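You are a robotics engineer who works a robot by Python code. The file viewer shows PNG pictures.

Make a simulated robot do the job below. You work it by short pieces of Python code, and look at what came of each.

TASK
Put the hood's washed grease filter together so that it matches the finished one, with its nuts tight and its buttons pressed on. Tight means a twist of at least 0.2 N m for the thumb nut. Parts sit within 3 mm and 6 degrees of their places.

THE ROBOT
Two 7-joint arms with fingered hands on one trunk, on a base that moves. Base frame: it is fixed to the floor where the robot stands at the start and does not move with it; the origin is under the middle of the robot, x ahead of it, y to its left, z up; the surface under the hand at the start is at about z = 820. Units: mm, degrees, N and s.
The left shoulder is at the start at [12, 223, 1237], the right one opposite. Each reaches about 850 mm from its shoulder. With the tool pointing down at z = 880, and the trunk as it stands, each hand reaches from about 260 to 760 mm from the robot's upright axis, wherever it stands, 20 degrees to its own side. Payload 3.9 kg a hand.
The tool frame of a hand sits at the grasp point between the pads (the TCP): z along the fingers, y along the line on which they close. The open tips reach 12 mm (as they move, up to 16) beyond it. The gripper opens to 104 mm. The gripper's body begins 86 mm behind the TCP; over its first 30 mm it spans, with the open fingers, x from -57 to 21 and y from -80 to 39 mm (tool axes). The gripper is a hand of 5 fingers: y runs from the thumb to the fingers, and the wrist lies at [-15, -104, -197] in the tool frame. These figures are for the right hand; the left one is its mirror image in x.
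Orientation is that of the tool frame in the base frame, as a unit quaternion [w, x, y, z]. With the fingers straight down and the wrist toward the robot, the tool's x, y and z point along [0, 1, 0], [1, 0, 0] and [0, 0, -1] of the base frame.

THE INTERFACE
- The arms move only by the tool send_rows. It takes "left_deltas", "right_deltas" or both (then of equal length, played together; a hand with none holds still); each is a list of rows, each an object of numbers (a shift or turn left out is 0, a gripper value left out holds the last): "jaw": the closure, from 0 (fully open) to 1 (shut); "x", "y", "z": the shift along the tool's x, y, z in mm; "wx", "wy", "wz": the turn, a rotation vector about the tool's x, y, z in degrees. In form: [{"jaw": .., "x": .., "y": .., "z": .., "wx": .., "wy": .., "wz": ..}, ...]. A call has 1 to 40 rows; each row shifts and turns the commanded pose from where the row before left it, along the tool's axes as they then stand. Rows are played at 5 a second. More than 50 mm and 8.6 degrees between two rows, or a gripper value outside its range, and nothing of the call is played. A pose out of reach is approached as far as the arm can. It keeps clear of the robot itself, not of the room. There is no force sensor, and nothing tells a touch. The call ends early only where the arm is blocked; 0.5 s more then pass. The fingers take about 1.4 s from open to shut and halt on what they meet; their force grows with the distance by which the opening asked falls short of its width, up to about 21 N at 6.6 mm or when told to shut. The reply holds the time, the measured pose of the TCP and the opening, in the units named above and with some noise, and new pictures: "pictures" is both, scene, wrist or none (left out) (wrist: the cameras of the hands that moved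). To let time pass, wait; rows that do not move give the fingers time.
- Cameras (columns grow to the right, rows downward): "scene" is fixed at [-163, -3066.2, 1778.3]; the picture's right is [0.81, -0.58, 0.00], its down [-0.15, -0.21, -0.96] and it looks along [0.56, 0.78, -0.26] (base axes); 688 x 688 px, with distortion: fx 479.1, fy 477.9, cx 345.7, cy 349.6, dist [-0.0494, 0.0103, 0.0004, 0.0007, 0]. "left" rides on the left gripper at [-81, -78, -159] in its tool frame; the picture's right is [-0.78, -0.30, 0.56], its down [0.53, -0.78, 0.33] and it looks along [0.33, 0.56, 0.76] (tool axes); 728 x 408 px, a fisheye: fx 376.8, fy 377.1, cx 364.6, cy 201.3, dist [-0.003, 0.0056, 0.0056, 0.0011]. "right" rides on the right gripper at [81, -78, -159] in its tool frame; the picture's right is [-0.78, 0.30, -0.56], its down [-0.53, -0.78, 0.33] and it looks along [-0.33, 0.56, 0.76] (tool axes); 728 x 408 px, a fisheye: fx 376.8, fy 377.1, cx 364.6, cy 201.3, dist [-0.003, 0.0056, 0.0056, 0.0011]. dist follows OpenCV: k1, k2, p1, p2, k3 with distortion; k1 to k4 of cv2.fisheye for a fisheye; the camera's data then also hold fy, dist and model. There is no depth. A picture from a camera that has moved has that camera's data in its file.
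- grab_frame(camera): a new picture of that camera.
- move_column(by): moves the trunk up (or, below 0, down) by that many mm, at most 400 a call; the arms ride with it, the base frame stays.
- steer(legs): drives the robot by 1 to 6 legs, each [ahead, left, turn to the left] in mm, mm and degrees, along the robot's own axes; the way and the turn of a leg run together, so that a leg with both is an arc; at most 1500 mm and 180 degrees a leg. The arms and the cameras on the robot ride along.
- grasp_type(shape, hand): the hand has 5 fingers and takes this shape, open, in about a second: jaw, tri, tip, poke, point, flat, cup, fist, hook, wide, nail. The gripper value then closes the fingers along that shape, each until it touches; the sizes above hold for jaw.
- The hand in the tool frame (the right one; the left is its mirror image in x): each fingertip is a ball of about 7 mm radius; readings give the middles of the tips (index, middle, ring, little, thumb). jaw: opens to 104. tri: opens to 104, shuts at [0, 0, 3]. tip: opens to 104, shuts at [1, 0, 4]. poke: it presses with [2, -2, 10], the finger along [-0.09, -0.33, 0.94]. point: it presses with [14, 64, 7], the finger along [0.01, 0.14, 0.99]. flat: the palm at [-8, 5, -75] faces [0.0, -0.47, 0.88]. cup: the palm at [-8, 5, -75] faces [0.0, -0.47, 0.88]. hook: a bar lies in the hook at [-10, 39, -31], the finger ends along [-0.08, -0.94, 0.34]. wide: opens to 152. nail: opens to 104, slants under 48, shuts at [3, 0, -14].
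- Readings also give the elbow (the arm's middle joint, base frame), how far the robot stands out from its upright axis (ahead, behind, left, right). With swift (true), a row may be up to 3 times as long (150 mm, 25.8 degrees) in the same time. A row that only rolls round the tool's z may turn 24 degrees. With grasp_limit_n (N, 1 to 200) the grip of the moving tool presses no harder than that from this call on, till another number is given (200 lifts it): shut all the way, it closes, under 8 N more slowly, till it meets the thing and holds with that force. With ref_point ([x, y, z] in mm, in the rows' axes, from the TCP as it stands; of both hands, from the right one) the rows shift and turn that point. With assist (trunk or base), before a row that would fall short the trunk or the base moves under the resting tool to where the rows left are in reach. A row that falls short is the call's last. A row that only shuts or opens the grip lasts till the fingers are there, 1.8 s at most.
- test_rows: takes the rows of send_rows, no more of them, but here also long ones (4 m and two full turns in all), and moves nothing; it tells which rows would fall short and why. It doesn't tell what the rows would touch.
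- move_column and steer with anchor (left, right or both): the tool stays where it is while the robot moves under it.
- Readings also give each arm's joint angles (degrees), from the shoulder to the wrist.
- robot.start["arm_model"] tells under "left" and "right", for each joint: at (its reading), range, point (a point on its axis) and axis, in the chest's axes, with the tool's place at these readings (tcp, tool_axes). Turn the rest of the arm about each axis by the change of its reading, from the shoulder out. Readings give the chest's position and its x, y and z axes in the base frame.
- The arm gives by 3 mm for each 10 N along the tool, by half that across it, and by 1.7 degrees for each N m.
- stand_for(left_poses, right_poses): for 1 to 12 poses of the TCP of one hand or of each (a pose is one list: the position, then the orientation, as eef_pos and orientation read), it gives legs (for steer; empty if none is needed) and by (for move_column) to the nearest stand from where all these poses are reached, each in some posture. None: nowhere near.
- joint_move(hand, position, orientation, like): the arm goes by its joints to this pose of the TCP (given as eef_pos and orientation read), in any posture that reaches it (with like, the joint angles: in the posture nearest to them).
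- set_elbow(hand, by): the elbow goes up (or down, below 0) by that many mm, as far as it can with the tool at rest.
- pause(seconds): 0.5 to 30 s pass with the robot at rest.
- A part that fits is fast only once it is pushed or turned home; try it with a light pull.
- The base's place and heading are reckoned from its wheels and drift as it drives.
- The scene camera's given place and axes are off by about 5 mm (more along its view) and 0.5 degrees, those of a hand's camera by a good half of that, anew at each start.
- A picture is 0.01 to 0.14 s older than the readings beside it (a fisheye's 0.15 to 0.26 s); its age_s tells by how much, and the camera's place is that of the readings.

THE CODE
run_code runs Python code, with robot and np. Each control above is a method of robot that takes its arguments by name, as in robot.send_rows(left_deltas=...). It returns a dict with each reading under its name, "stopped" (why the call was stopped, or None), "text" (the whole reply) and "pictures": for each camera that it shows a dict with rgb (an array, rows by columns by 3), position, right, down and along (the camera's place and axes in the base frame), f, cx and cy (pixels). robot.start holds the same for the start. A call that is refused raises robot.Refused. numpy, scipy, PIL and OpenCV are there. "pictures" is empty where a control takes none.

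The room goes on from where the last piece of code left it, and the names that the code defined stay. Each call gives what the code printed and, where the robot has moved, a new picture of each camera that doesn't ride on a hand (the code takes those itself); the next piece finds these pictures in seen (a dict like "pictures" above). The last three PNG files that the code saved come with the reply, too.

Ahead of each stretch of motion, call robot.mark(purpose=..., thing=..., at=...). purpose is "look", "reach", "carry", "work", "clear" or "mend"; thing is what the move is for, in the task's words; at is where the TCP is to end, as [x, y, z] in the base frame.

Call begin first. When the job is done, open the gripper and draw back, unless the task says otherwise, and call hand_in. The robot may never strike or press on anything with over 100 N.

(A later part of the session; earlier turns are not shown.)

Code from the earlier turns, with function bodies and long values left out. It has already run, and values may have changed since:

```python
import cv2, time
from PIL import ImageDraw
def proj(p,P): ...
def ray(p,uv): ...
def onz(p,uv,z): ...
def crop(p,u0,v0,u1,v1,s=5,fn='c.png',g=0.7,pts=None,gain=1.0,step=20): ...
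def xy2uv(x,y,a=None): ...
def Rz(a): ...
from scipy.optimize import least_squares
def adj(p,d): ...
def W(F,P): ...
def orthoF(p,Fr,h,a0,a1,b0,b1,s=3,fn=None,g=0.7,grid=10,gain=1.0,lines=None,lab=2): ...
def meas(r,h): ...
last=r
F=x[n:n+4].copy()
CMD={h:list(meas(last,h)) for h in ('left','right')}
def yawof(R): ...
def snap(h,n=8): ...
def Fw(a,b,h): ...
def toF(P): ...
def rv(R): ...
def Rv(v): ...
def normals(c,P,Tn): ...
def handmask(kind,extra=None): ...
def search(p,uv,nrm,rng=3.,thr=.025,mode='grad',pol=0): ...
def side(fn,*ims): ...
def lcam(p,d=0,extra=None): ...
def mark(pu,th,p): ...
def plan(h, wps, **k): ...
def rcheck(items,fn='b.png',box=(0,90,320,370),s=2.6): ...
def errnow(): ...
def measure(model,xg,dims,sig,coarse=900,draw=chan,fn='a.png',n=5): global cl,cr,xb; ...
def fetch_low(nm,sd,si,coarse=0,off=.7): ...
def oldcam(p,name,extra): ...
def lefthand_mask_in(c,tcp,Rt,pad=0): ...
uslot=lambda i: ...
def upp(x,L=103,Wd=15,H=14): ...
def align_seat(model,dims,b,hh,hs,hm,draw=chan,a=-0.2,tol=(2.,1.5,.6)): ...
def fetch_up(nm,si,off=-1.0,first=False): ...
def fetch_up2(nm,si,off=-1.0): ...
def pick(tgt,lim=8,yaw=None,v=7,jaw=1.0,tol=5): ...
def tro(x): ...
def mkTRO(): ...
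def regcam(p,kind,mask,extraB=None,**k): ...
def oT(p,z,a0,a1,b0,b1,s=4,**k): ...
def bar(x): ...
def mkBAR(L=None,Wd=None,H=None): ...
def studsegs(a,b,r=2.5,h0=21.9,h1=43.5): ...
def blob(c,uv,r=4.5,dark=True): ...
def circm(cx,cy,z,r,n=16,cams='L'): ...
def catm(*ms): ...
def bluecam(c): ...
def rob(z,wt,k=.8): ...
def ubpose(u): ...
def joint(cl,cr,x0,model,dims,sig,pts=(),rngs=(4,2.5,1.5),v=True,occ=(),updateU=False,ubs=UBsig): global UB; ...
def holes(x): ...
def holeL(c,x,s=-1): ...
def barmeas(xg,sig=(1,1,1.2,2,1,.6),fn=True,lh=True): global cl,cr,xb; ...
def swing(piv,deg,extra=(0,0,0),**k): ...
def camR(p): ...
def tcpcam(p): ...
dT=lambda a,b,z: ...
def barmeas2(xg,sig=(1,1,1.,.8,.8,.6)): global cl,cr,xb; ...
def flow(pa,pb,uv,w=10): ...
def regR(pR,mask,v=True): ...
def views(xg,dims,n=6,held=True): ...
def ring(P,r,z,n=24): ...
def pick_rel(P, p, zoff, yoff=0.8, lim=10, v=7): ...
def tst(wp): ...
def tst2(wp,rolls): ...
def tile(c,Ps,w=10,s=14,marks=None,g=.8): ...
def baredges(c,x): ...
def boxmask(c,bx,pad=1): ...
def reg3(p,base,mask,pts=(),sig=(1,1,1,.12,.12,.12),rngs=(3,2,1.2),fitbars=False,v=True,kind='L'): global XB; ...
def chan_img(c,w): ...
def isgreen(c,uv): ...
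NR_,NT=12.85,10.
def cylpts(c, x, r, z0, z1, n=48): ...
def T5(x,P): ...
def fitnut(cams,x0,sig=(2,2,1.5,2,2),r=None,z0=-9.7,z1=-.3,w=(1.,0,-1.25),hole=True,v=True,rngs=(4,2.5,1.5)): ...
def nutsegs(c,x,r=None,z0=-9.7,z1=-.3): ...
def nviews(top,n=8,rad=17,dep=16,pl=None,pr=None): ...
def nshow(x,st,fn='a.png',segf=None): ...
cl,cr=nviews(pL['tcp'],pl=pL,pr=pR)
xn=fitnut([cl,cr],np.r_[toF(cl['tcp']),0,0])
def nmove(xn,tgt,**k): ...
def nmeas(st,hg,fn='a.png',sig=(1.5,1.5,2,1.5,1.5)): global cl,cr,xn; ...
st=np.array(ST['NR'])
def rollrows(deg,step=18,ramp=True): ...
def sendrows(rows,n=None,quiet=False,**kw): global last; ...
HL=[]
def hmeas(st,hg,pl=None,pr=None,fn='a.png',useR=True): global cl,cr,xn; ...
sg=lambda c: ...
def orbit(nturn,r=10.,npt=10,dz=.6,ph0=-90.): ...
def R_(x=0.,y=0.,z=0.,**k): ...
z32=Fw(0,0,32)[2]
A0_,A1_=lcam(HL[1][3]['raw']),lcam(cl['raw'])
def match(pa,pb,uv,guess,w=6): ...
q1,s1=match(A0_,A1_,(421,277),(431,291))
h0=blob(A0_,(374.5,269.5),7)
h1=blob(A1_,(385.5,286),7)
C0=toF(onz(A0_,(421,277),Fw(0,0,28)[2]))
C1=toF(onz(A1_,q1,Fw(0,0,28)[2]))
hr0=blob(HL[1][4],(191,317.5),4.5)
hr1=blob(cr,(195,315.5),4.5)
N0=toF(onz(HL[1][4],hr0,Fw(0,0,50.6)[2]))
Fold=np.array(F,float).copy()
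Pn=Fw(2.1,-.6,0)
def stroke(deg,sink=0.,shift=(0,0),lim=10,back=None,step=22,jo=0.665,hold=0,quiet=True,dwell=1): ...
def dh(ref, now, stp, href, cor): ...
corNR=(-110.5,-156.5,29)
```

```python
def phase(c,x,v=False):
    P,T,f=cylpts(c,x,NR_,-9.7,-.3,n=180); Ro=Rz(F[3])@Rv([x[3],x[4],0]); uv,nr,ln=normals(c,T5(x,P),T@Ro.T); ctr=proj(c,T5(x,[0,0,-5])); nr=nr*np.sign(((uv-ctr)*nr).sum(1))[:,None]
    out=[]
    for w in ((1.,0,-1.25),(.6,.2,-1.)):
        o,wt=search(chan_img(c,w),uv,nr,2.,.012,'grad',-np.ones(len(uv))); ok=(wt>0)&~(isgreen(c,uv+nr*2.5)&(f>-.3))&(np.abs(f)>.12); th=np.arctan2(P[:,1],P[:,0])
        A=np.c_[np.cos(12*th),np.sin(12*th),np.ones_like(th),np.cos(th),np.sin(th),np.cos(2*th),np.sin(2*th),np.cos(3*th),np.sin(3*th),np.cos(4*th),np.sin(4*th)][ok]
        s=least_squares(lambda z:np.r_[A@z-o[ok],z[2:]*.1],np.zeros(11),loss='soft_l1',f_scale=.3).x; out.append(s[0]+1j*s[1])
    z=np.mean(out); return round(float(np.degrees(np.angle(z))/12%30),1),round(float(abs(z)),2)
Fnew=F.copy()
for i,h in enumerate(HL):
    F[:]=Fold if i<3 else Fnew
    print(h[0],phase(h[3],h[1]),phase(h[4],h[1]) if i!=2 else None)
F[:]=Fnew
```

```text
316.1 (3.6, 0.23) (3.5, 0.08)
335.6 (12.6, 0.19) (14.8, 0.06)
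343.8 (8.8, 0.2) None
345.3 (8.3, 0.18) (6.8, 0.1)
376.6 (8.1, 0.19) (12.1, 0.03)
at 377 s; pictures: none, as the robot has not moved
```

```python
ph0=phase(cl,xn)
stroke(135,lim=200,back=0,step=18,dwell=3,quiet=False)
pG=snap('left',5); tipsG=np.array(last['left_fingertips'])[[0,1,4]]
sendrows([R_(jaw=.665),R_()]+rollrows(-135,23.5)+[R_()]*3)
hmeas(st,47.4); print(ph0,phase(cl,xn),phase(cr,xn))
crop(pG,300,190,480,360,4.5,'b.png',.6)
```

```text
t 379.9 left pos [ 544.  -294.3  868.7] yaw -145.28 err [-0.4  1.9 -2.2] [-0.06  0.16 -0.27] gap 18.2 stop None
   tips [[-7.7, 15.2, 3.2], [9.0, 14.2, 2.5], [-2.7, -18.1, 3.0]] q [69.4, 3.0, -80.7, 44.5, 107.2, -80.9, -93.6] elb [460.3, -2.3, 1125.1]
t 383.4 left pos [ 546.  -293.1  869.8] yaw -10.55 err [-0.5  0.7 -1.1] [-0.01  0.01 -0.54] gap 36.5 stop None
   tips [[-8.5, 24.4, 3.9], [8.6, 23.9, 2.3], [-0.1, -26.5, 3.0]] q [53.6, 9.5, -75.6, 90.8, 17.2, -89.3, 78.5] elb [435.6, 43.4, 1045.1]
reg3 L [-0.6  -1.03  1.2  -0.02 -0.13 -0.18] (111, np.float64(0.28), [])
reg3 R [ 0.3   0.33  0.52 -0.03  0.02 -0.02] (95, np.float64(0.28), [])
nut [ -98.13 -144.93   46.75   -0.12    0.01] sd [0.35 0.19 0.62 0.49 0.49] [('L', 48, -0.12, 0.45), ('R', 48, -0.2, 0.45)] [[-0.2, 0.4], [0.6, 1.3]]
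off [-0.23  0.67] h 46.75 hL,hR [46.57 48.16] tcp [ -96.28 -144.7    47.93] stud in tool [-1.45 -1.15  1.17] nut in tool [-0.92 -1.62  1.17] err [-0.5  0.7 -1.1]
(8.1, 0.19) (9.3, 0.22) (8.2, 0.07)
at 383 s; pictures: scene, a.png, b.png
```

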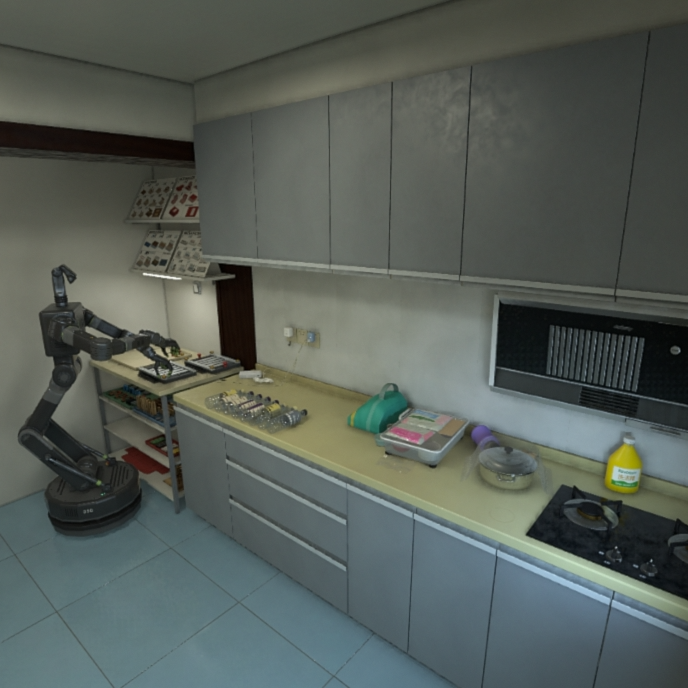

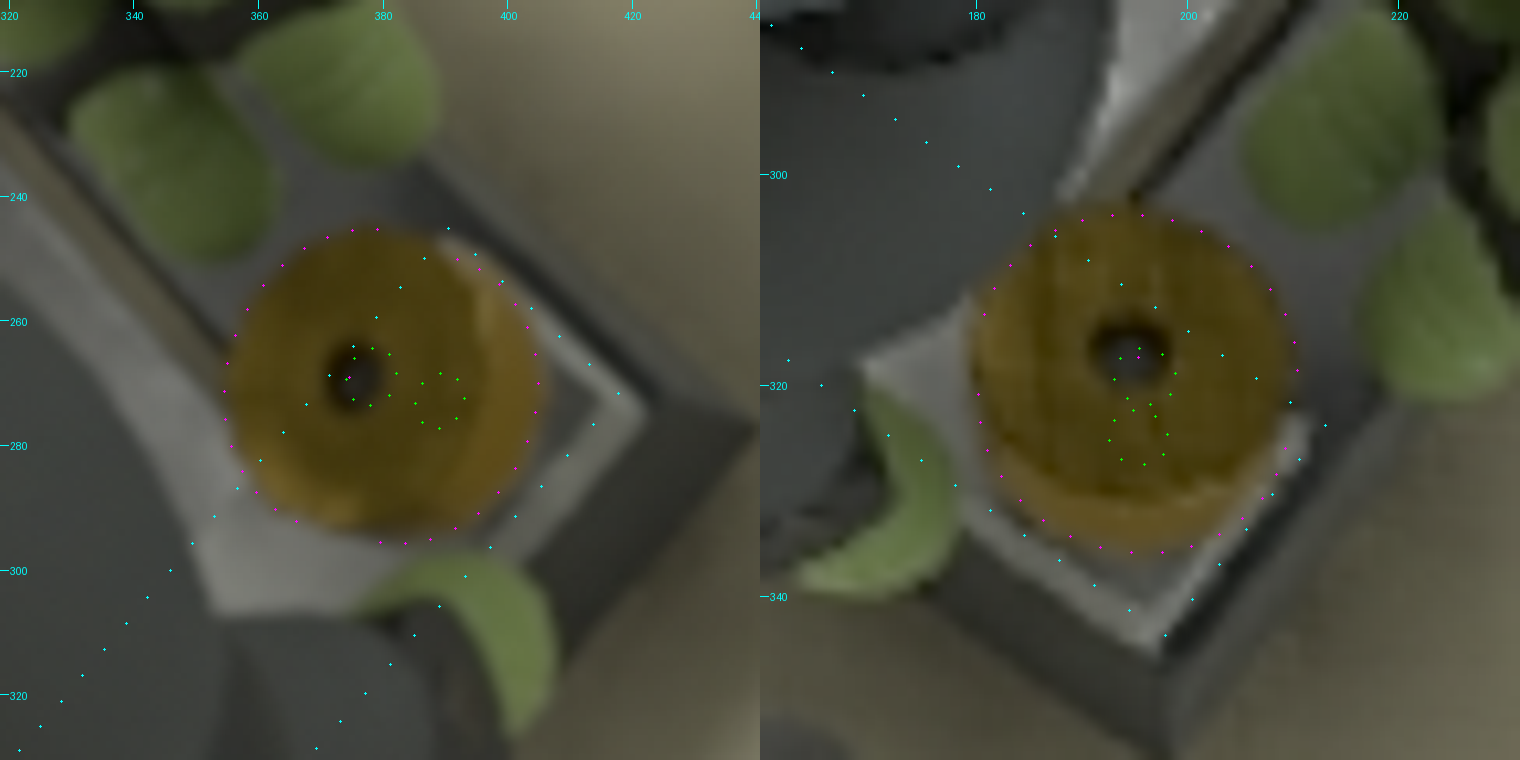

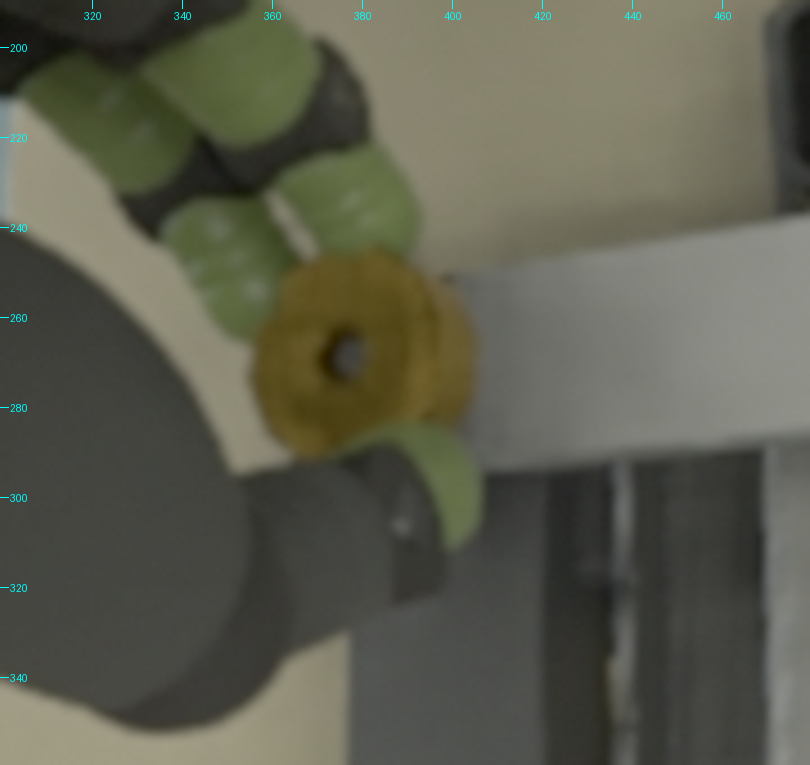

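```python
def relrot(pa,pb,mask=None):
    # camera motion between two left pictures, from tracked background points (depth from the table plane)
    A=np.clip(np.asarray(pa['rgb']).mean(2)*1.5,0,255).astype(np.uint8); B=np.clip(np.asarray(pb['rgb']).mean(2)*1.5,0,255).astype(np.uint8)
    m=1-cv2.dilate(handmask('L',[[(335,195),(430,195),(430,345),(335,345)]]),np.ones((25,25),np.uint8))
    p=cv2.goodFeaturesToTrack(A,300,.004,8,mask=m*255); q,s_,e=cv2.calcOpticalFlowPyrLK(A,B,p,None,winSize=(17,17),maxLevel=2); p=p[s_[:,0]>0,0]; q=q[s_[:,0]>0,0]
    ca=lcam(pa); d=np.array([ray(ca,u) for u in p]); ok=d[:,2]<-.25; p,q=p[ok],q[ok]; P=np.array([onz(ca,u,835) for u in p])
    fl=(xy2uv(*P[:,:2].T,13.3)[0]<400); P[fl]=np.array([onz(ca,u,0) for u in p[fl]]).reshape(-1,3)
    s=least_squares(lambda z:np.r_[(proj(adj(ca,z),P)-q).ravel()/.3,z[:3]/3],np.zeros(6),loss='cauchy'); cb=adj(ca,s.x)
    return rv(camR(cb).T@camR(ca)).round(2),(cb['position']-ca['position']).round(2),len(p),np.median(np.abs(s.fun[:-3])*.3).round(2)
ph0=phase(cl,xn)
stroke(75,lim=200,back=0,step=15,dwell=3,quiet=False)
pG=snap('left',5); rG=snap('right',5)
sendrows([R_(jaw=.665)]+[R_()]*2)
hmeas(st,47.2); print(ph0,phase(cl,xn),phase(cr,xn))
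print(relrot(pG,cl['raw']))
side('b.png',crop(pG,300,190,480,360,4.5,None,.6),crop(cl,300,190,480,360,4.5,None,.6))
```

```text
t 386.2 left pos [ 543.2 -294.5  869.7] yaw -85.53 err [-2.9  1.4 -1.2] [ 0.1   0.24 -0.52] gap 17.5 stop None
   tips [[-8.8, 14.0, 4.4], [10.1, 14.2, 2.9], [-1.5, -19.0, 2.3]] q [64.6, 21.2, -82.7, 83.0, 72.8, -48.3, -10.4] elb [467.6, 100.6, 1104.0]
t 388.1 left pos [ 544.3 -295.1  870.1] yaw -85.53 err [-1.8  0.8 -0.8] [ 0.1   0.24 -0.52] gap 34.7 stop None
   tips [[-9.2, 23.8, 4.7], [9.0, 24.0, 3.9], [0.2, -24.8, 2.6]] q [64.6, 21.0, -82.7, 82.9, 72.7, -48.3, -10.3] elb [466.0, 99.8, 1105.9]
reg3 L [-0.7  -1.57  0.36  0.07 -0.03  0.04] (101, np.float64(0.28), [])
reg3 R [ 0.1   0.47  0.43 -0.01 -0.   -0.05] (408, np.float64(0.2), [])
nut [ -99.38 -144.62   48.75    0.08   -0.11] sd [0.23 0.15 0.41 0.49 0.49] [('L', 9, -0.05, 0.77), ('R', 46, -0.08, 0.33)] [[-2.9, 2.9], [-0.0, 0.8]]
off [-1.48  0.98] h 48.75 hL,hR [44.83 48.02] tcp [-100.26 -148.3    48.14] stud in tool [ 1.98 -2.99 -0.6 ] nut in tool [ 0.38 -3.76 -0.59] err [-1.8  0.8 -0.8]
(9.3, 0.22) (23.6, 0.2) (3.5, 0.01)
(array([-0.06, -0.02,  0.04]), array([-0.11, -1.  ,  0.01]), 135, np.float64(0.42))
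at 388 s; pictures: scene, a.png, b.png
```

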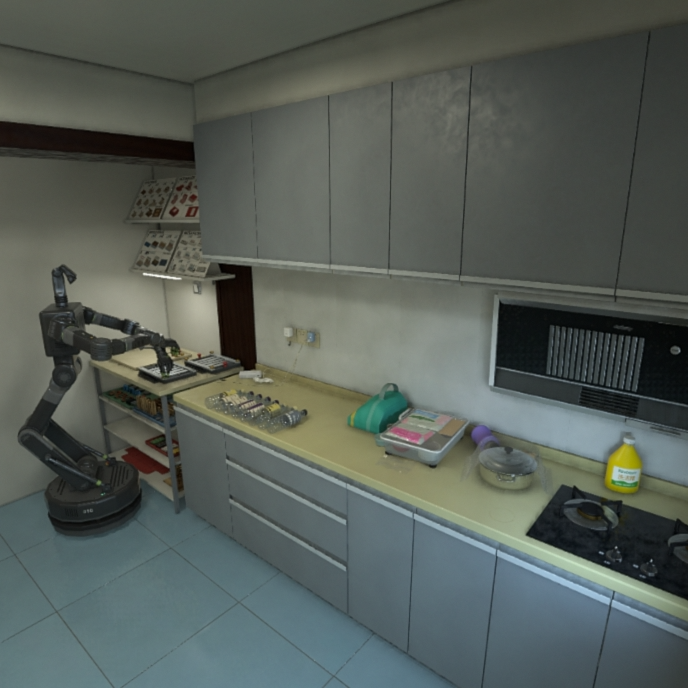

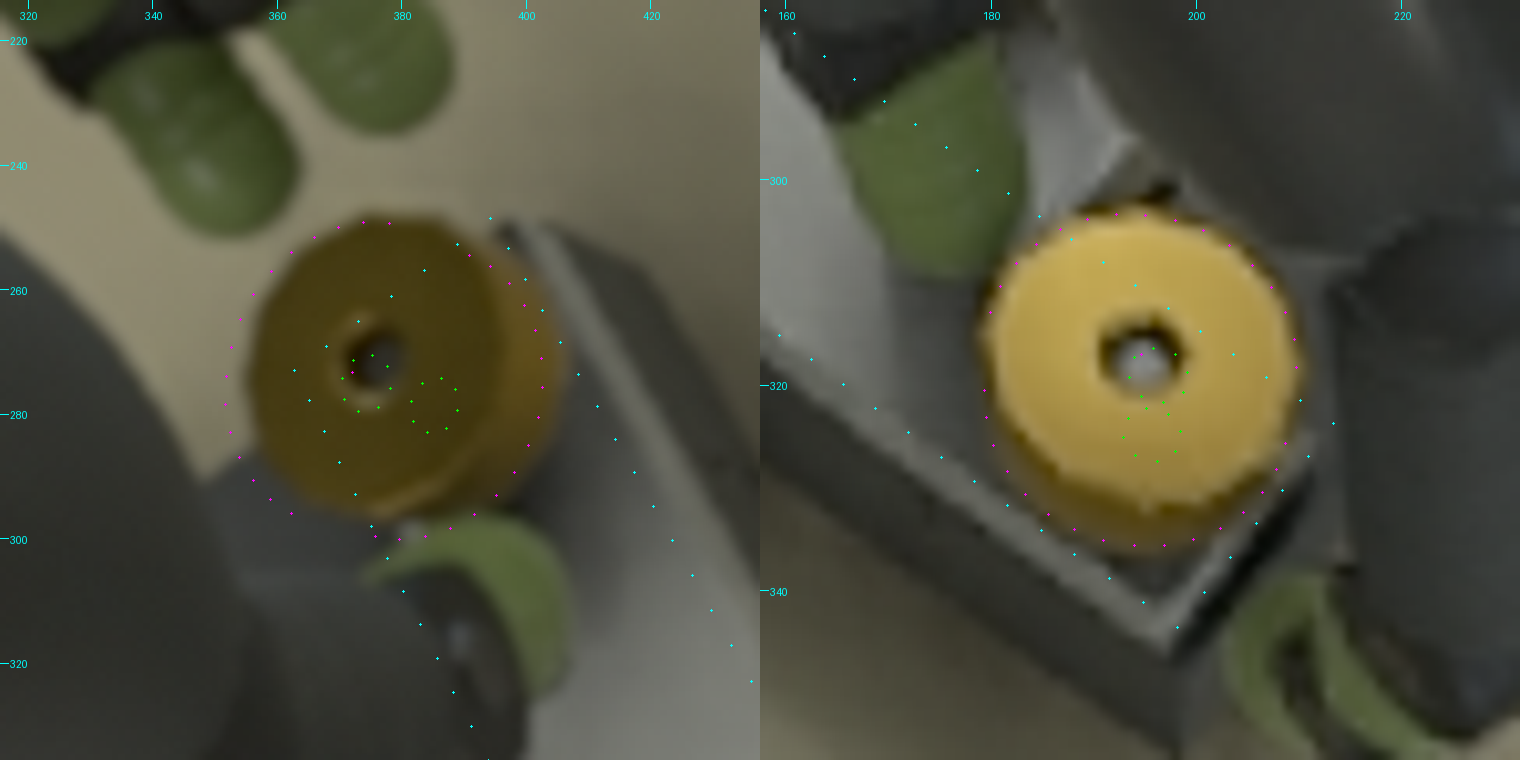

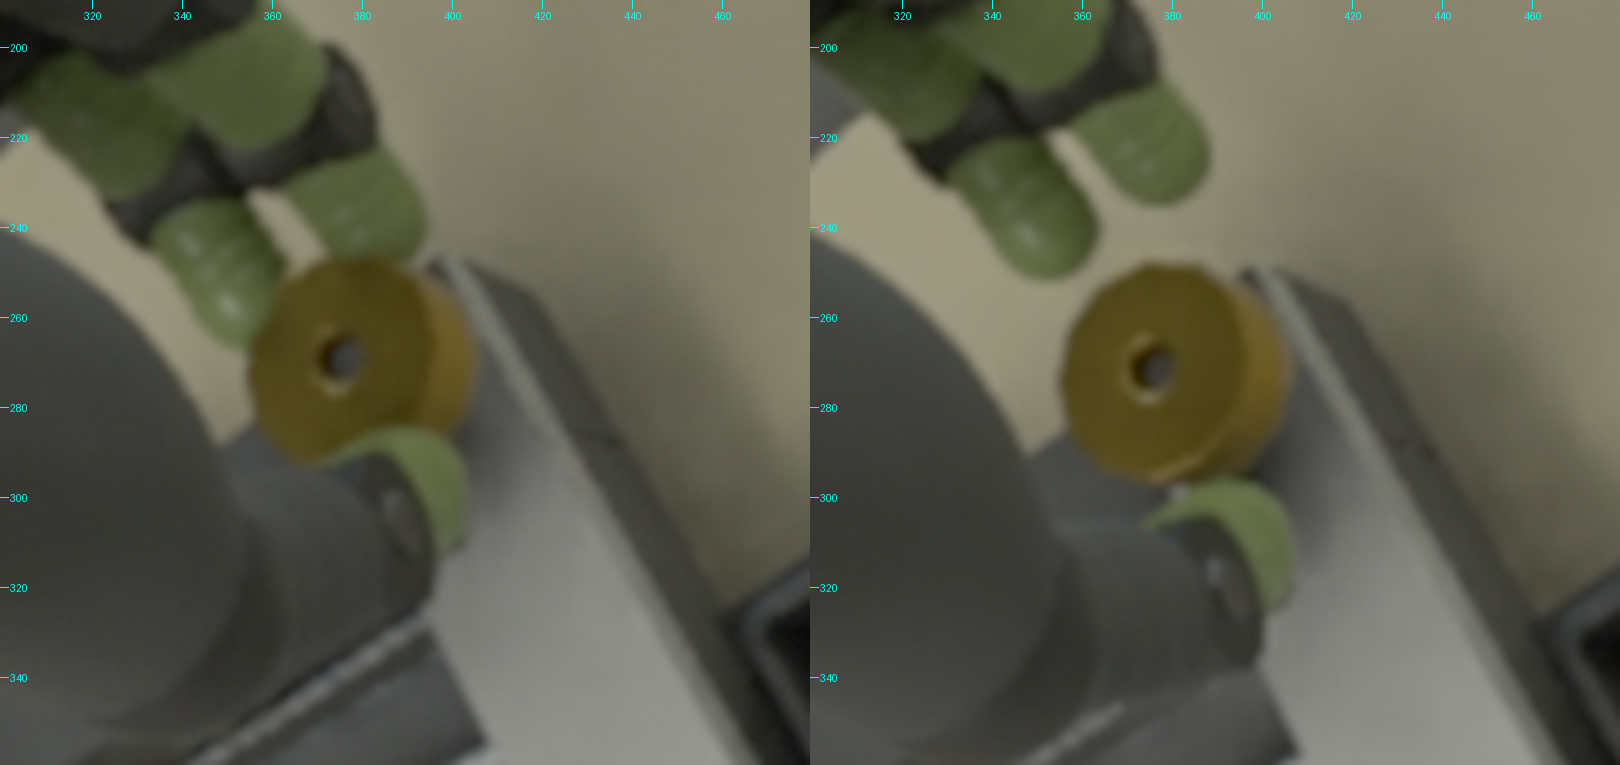

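```python
def nutonly(c,x0,h=None):
    x=np.array(x0,float).copy(); 
    if h is not None: x[2]=h
    x[3:]=0
    return fitnut([c],x,sig=(3,3,.01,.01,.01),hole=False,v=False,rngs=(6,4,2.5,1.5))
def northo(c,x,ph,s=12,w=17):
    im=orthoF(c,F,x[2]-.3,x[0]-w,x[0]+w,x[1]-w,x[1]+w,s,grid=0,g=.6,gain=1.3); d=ImageDraw.Draw(im)
    for k in range(12):
        t=np.radians(ph+30*k); p=[((w-r*np.sin(t))*s,(w-r*np.cos(t))*s) for r in(14,16)]; d.line(p,fill=(255,0,255))
    return im
ims=[];ims2=[]
for h in HL[3:]:
    x=nutonly(h[3],h[1],47.5); p_=phase(h[3],x); x2=nutonly(h[4],h[1],47.5); p2=phase(h[4],x2); print(h[0],x.round(1),p_,p2); ims.append(northo(h[3],x,p_[0])); ims2.append(northo(h[4],x2,p_[0]))
side('a.png',*ims); side('b.png',*ims2)
```

```text
345.3 [ -96.9 -144.8   47.5    0.    -0. ] (8.2, 0.18) (6.1, 0.14)
376.6 [ -98.1 -145.4   47.5    0.    -0. ] (8.3, 0.19) (4.6, 0.08)
383.4 [ -98.6 -145.5   47.5   -0.    -0. ] (9.6, 0.22) (7.5, 0.09)
388.1 [-101.  -145.    47.5    0.     0. ] (4.1, 0.19) (3.1, 0.01)
at 388 s; pictures: a.png, b.png
```

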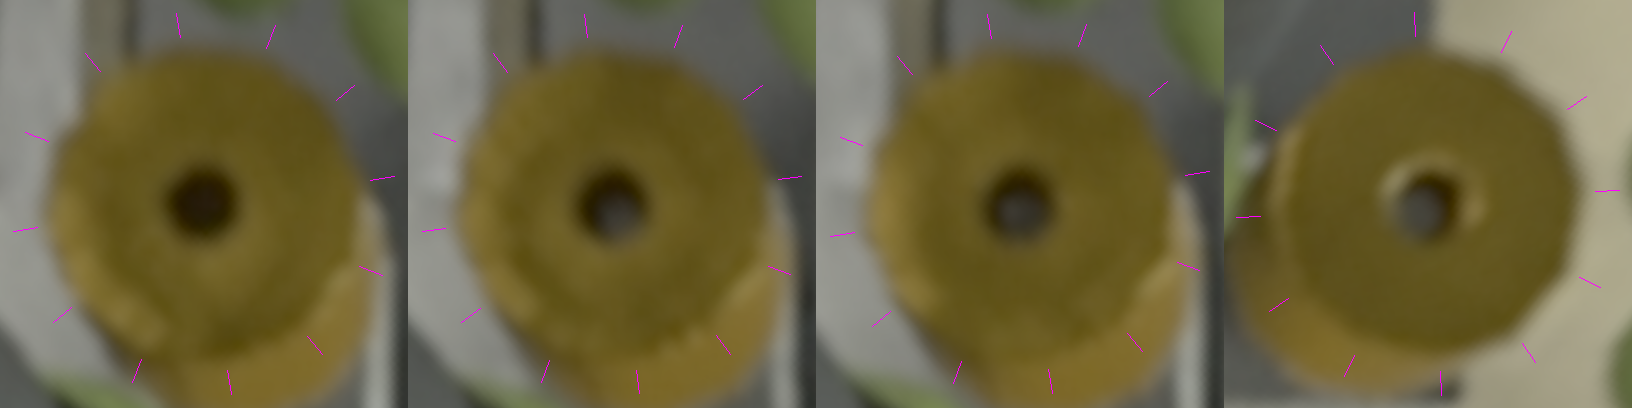

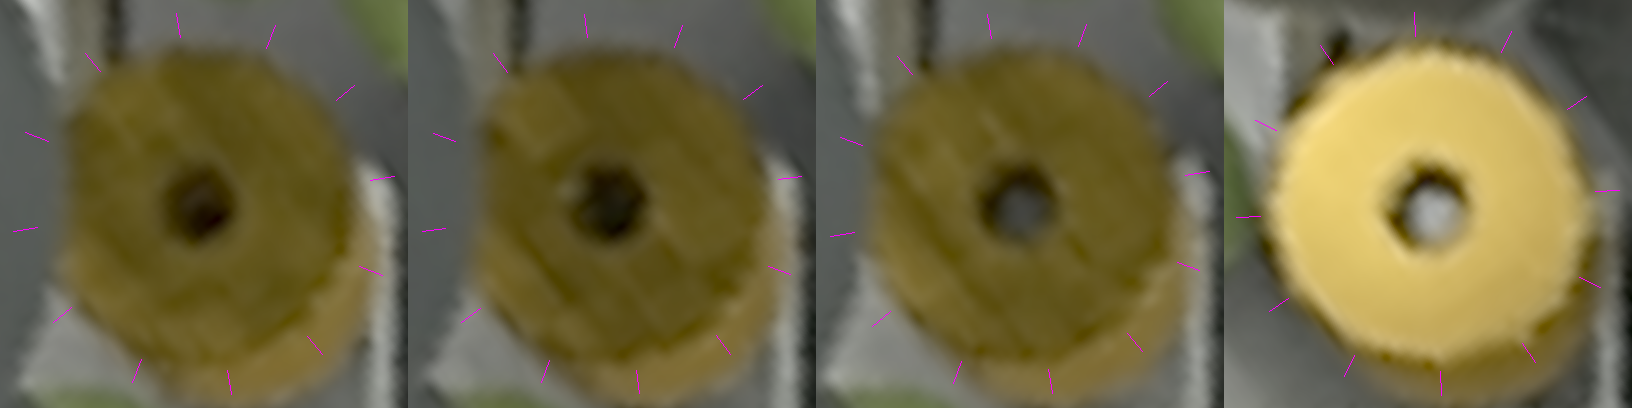

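```python
def nph(p,h=47.5):
    c=lcam(p); t_,Rt_=tcpcam(p); x0=np.r_[toF(t_+Rt_@[-1.2,-2.,0])[:2],h,0,0]; x0[2]=toF(t_)[2]-.5
    x=fitnut([c],x0,sig=(3,3,.01,.01,.01),hole=False,v=False,rngs=(6,4,2.5,1.5)); return phase(c,x),(Rt_.T@(W(F,x[:3])-t_)).round(1),c,x
pA=cl['raw']; print(nph(pA)[:2])
sendrows([R_(0,-1.2),dict(jaw=1.0),R_()],grasp_limit_n=200)
pB=snap('left',5); print(nph(pB)[:2])
sendrows([dict(wz=5.)]*4+[R_()]*3)
pC=snap('left',5); print(nph(pC)[:2]); print('B->C',relrot(pB,pC) if False else '')
sendrows([R_(jaw=.665)]+[R_()]*2)
pD=snap('left',5); print(nph(pD)[:2]); print('C->D',relrot(pC,pD))
side('a.png',*[crop(p,320,205,430,335,4.8,None,.6) for p in(pB,pC,pD)])
side('b.png',*[northo(*nph(p)[2:],nph(p)[0][0]) for p in(pA,pB,pC,pD)])
```

```text
((4.1, 0.19), array([-1.2, -3.3,  0.5]))
t 389.6 left pos [ 545.4 -295.1  870.2] yaw -85.53 err [-0.6 -0.4 -0.7] [ 0.1   0.24 -0.52] gap 16.5 stop None
   tips [[-9.2, 14.2, 3.5], [9.5, 14.0, 3.8], [-0.6, -18.3, 3.4]] q [64.5, 21.3, -82.7, 83.0, 72.8, -48.3, -10.5] elb [468.6, 102.2, 1100.6]
((4.4, 0.22), array([-1.3, -1.9,  0.5]))
t 391.6 left pos [ 544.2 -295.2  868.9] yaw -105.40 err [-1.3 -0.2 -2. ] [ 0.11 -0.01 -0.39] gap 14.7 stop None
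   tips [[-10.6, 12.7, 4.6], [9.5, 14.0, 3.8], [-0.3, -19.4, 3.5]] q [64.6, 17.6, -79.5, 73.2, 90.2, -55.9, -43.1] elb [469.0, 80.8, 1102.2]
((14.5, 0.15), array([-1. , -2.3,  0.5]))
B->C 
t 393.4 left pos [ 543.7 -294.9  869. ] yaw -105.40 err [-1.8  0.1 -1.9] [ 0.11 -0.01 -0.39] gap 35.6 stop None
   tips [[-9.0, 24.9, 4.3], [8.5, 24.4, 3.6], [0.5, -25.8, 3.0]] q [64.7, 17.6, -79.5, 73.2, 90.2, -55.9, -43.1] elb [469.0, 80.8, 1102.2]
((14.7, 0.22), array([-0.6, -1.9,  0.5]))
C->D (array([0.02, 0.03, 0.01]), array([-0.14,  0.34, -0.23]), 138, np.float64(0.22))
at 393 s; pictures: scene, a.png, b.png
```

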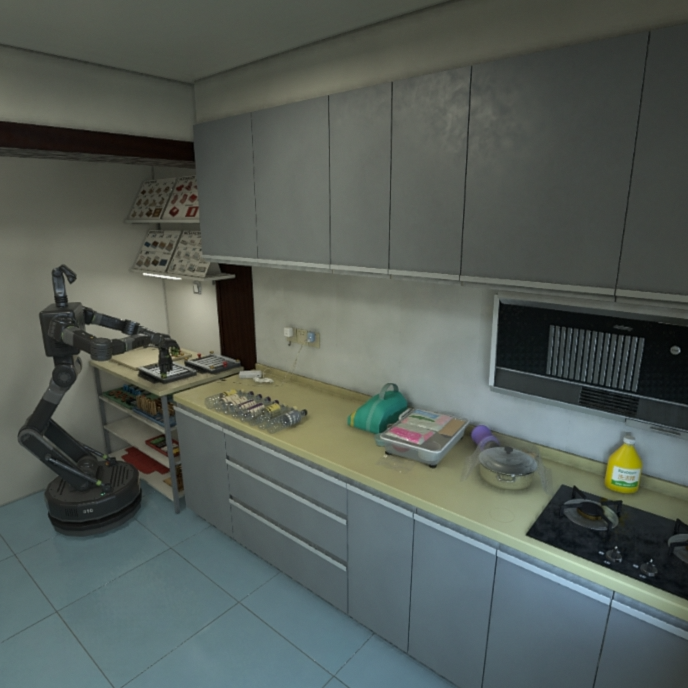

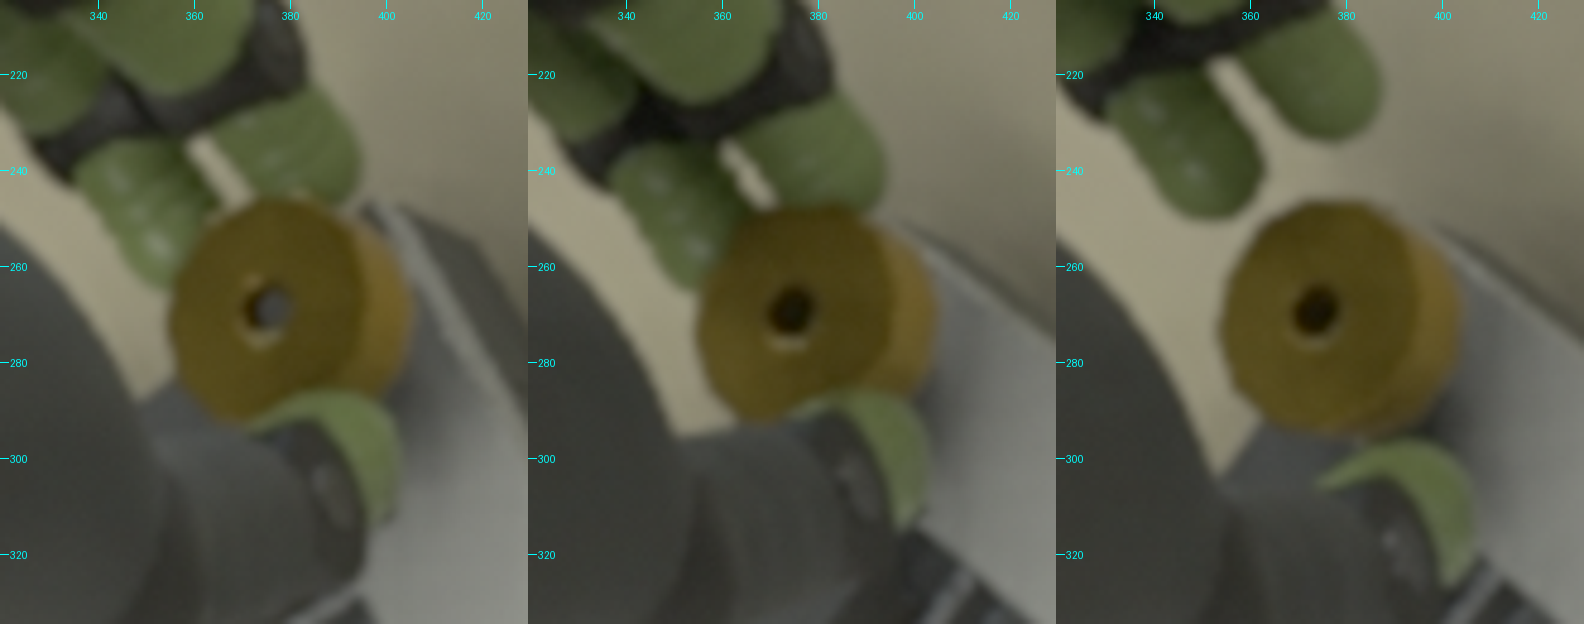

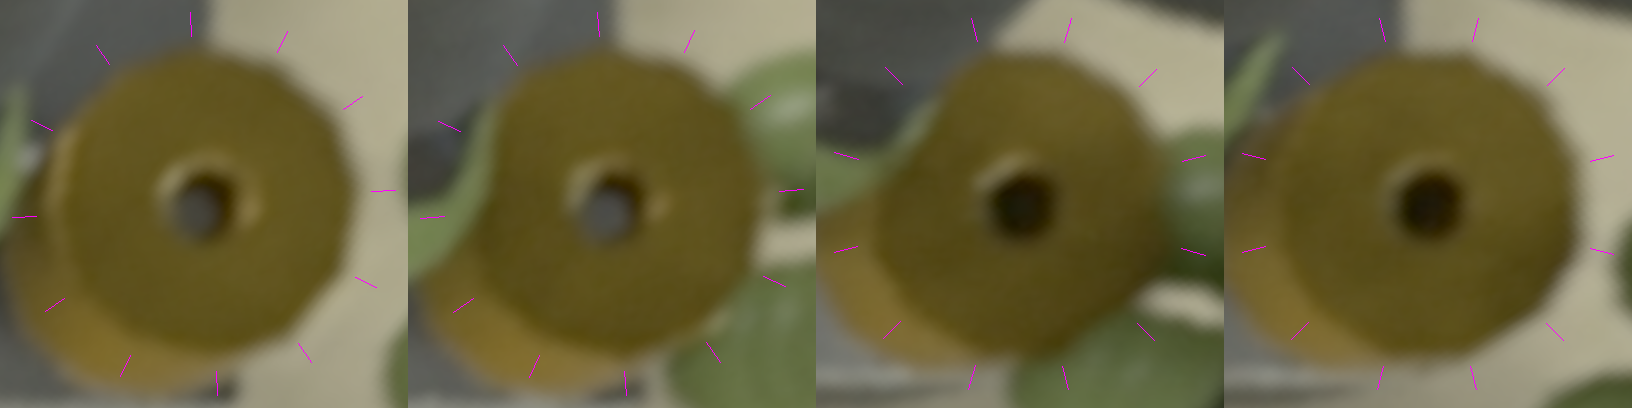

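```python
def checkstroke(deg,lim=200,tail=15,pre=None,step=22,fn='a.png'):
    global pB,pC
    sendrows((pre or [])+[dict(jaw=1.0)]+rollrows(deg-tail,step)+[R_()]*2,grasp_limit_n=lim,quiet=True)
    pB=snap('left',4); a=nph(pB); tb=np.array(last['left_fingertips'])[[0,1,4],0]
    sendrows([dict(wz=tail/2)]*2+[R_()]*3,quiet=True)
    pC=snap('left',4); b=nph(pC); tc=np.array(last['left_fingertips'])[[0,1,4],0]
    d=(a[0][0]-b[0][0]+5)%30-5
    print('t',last['t'],'yaw',round(yawof(meas(last,'left')[1]),1),'cmd',round(yawof(CMD['left'][1]),1),'phase',a[0],b[0],'nut turned',round(d,1),'of',tail,'in tool',a[1],b[1],'tips x',tb,tc,'gap',last['left_finger_gap'],'err',errnow().round(1))
    if fn: side(fn,*[crop(p,320,205,430,335,4.8,None,.6) for p in(pB,pC)])
    return d
def backrows(deg,jo=.665,sink=0.): return [R_(z=sink,jaw=jo),R_()]+rollrows(-deg,23.5)
checkstroke(145,pre=rollrows(-95,23.5))
```

```text
t 399.3 yaw -155.5 cmd -155.0 phase (10.4, 0.17) (23.7, 0.14) nut turned 16.7 of 15 in tool [-2.3 -1.7  0.5] [-2.2 -1.8  0.5] tips x [-8.3  9.2  0.6] [-8.3  9.2  0.6] gap 15.5 err [-0.  -0.4 -1.7]
at 399 s; pictures: scene, a.png
```

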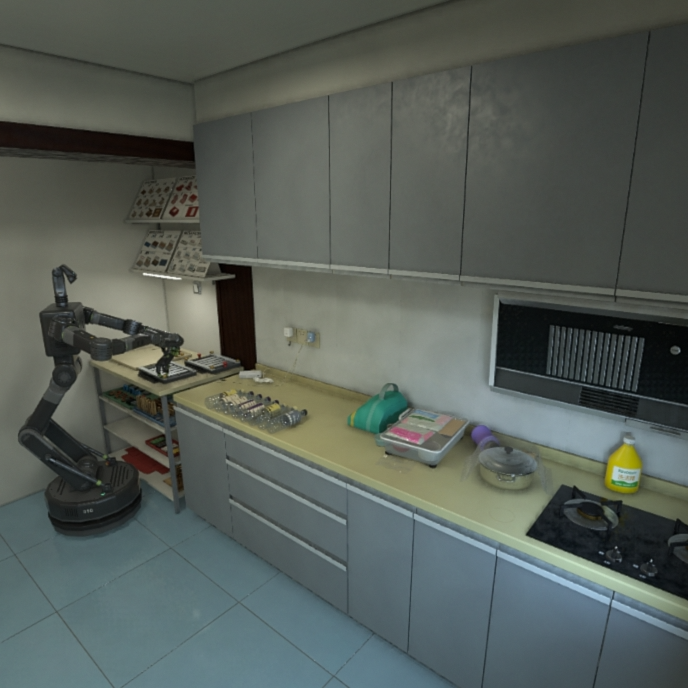

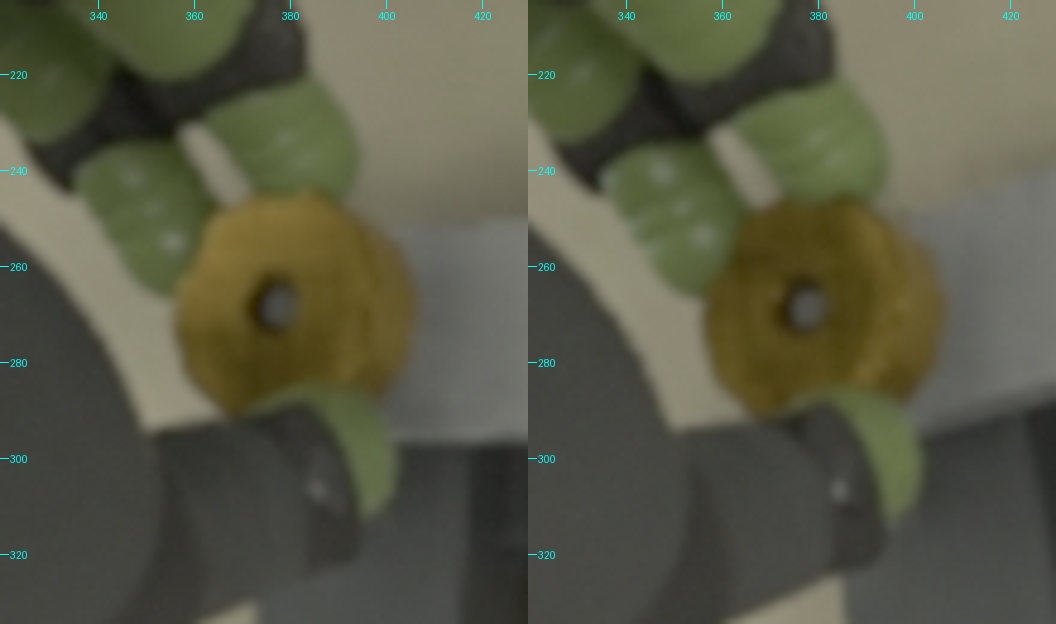

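```python
for i in range(4):
    d=checkstroke(145,pre=backrows(145))
    if not 11<d<19.5: break
```

```text
t 406.8 yaw -155.5 cmd -155.0 phase (13.1, 0.18) (27.8, 0.17) nut turned 15.3 of 15 in tool [-2.4 -2.2  0.5] [-2.2 -2.5  0.5] tips x [-9.6  8.7  0.1] [-9.6  9.3  1.1] gap 16.2 err [-0.5  1.1 -0.8]
t 414.8 yaw -154.8 cmd -155.0 phase (27.8, 0.21) (17.8, 0.21) nut turned 10.0 of 15 in tool [-3.3 -1.8  0.5] [-4.1 -1.8  0.5] tips x [-9.5 10.5 -2.9] [-9.4  9.2  0.7] gap 15.0 err [ 2.4 -2.8 -0.7]
at 415 s; pictures: scene, a.png
```

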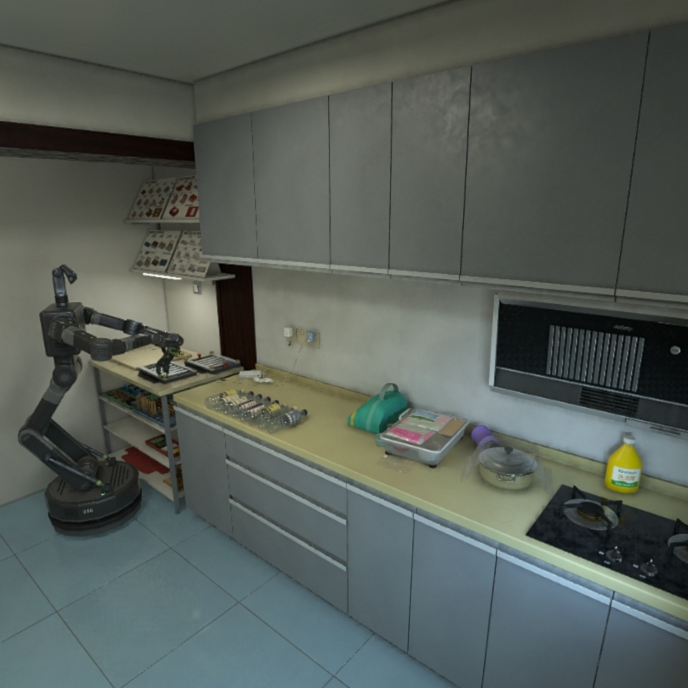

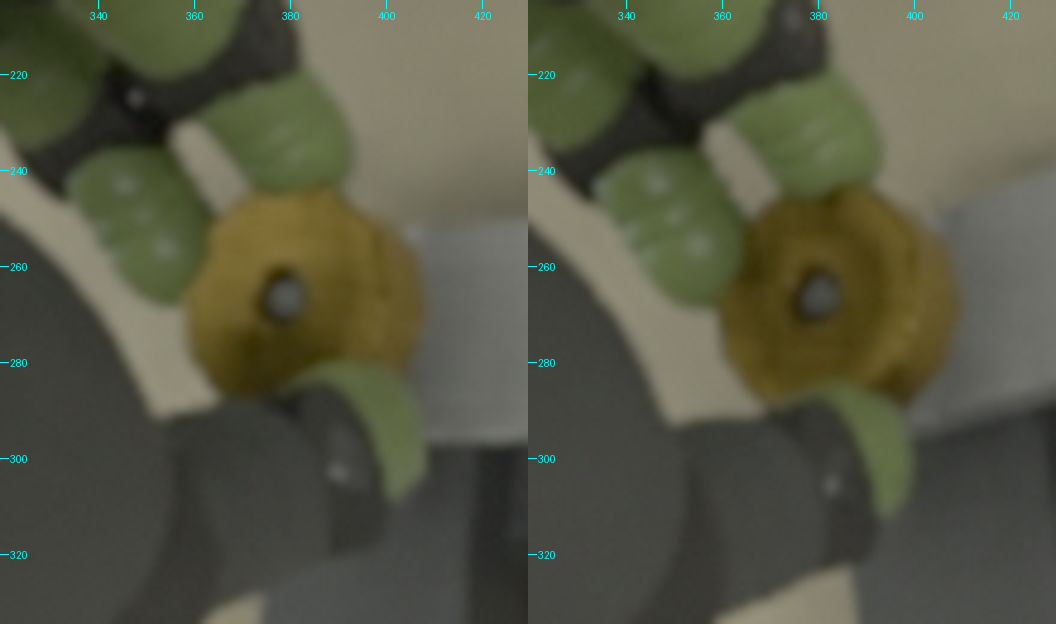

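```python
rC=snap('right',5)
sendrows([R_(jaw=.665)]+[R_()]*2)
pD=snap('left',5); rD=snap('right',5); print(nph(pD)[:2]); print('C->D',relrot(pC,pD))
for uv in [(296,210),(128,97),(252,256),(73,126),(199,89),(321,202),(124,346)]: print(uv,flow(HL[-1][4],rC,uv,7),flow(rC,rD,uv,7))
side('a.png',crop(pC,300,190,480,360,4.5,None,.6),crop(pD,300,190,480,360,4.5,None,.6)); crop(rD,0,80,340,380,3,'b.png',.6)
```

```text
t 416.6 left pos [ 542.9 -294.7  869. ] yaw -155.35 err [-1.1  0.2 -1.9] [ 0.12 -0.21 -0.33] gap 36.2 stop None
   tips [[-9.6, 24.5, 3.7], [8.9, 24.8, 3.9], [0.1, -25.9, 2.3]] q [69.7, -1.9, -78.4, 36.8, 104.0, -88.5, -104.0] elb [453.1, -32.0, 1125.6]
((19.2, 0.18), array([-1.8, -3.2,  0.5]))
C->D (array([ 0.53,  0.04, -0.18]), array([1.78, 0.28, 2.14]), 232, np.float64(1.77))
(296, 210) [ 0.6  -0.4   0.44] [-1.6   1.2   0.93]
(128, 97) [1.6  6.   0.45] [0.2  0.   0.99]
(252, 256) [-6.   -1.2   0.38] [-3.4   2.    0.97]
(73, 126) [-0.6  -4.8   0.52] [0.2  0.   0.99]
(199, 89) [1.4  2.6  0.22] [-0.4   0.2   0.86]
(321, 202) [-0.2  -0.2   0.98] [0.2  0.   0.99]
(124, 346) [-0.6  -0.2   0.99] [0.4  0.   0.99]
at 417 s; pictures: scene, a.png, b.png
```

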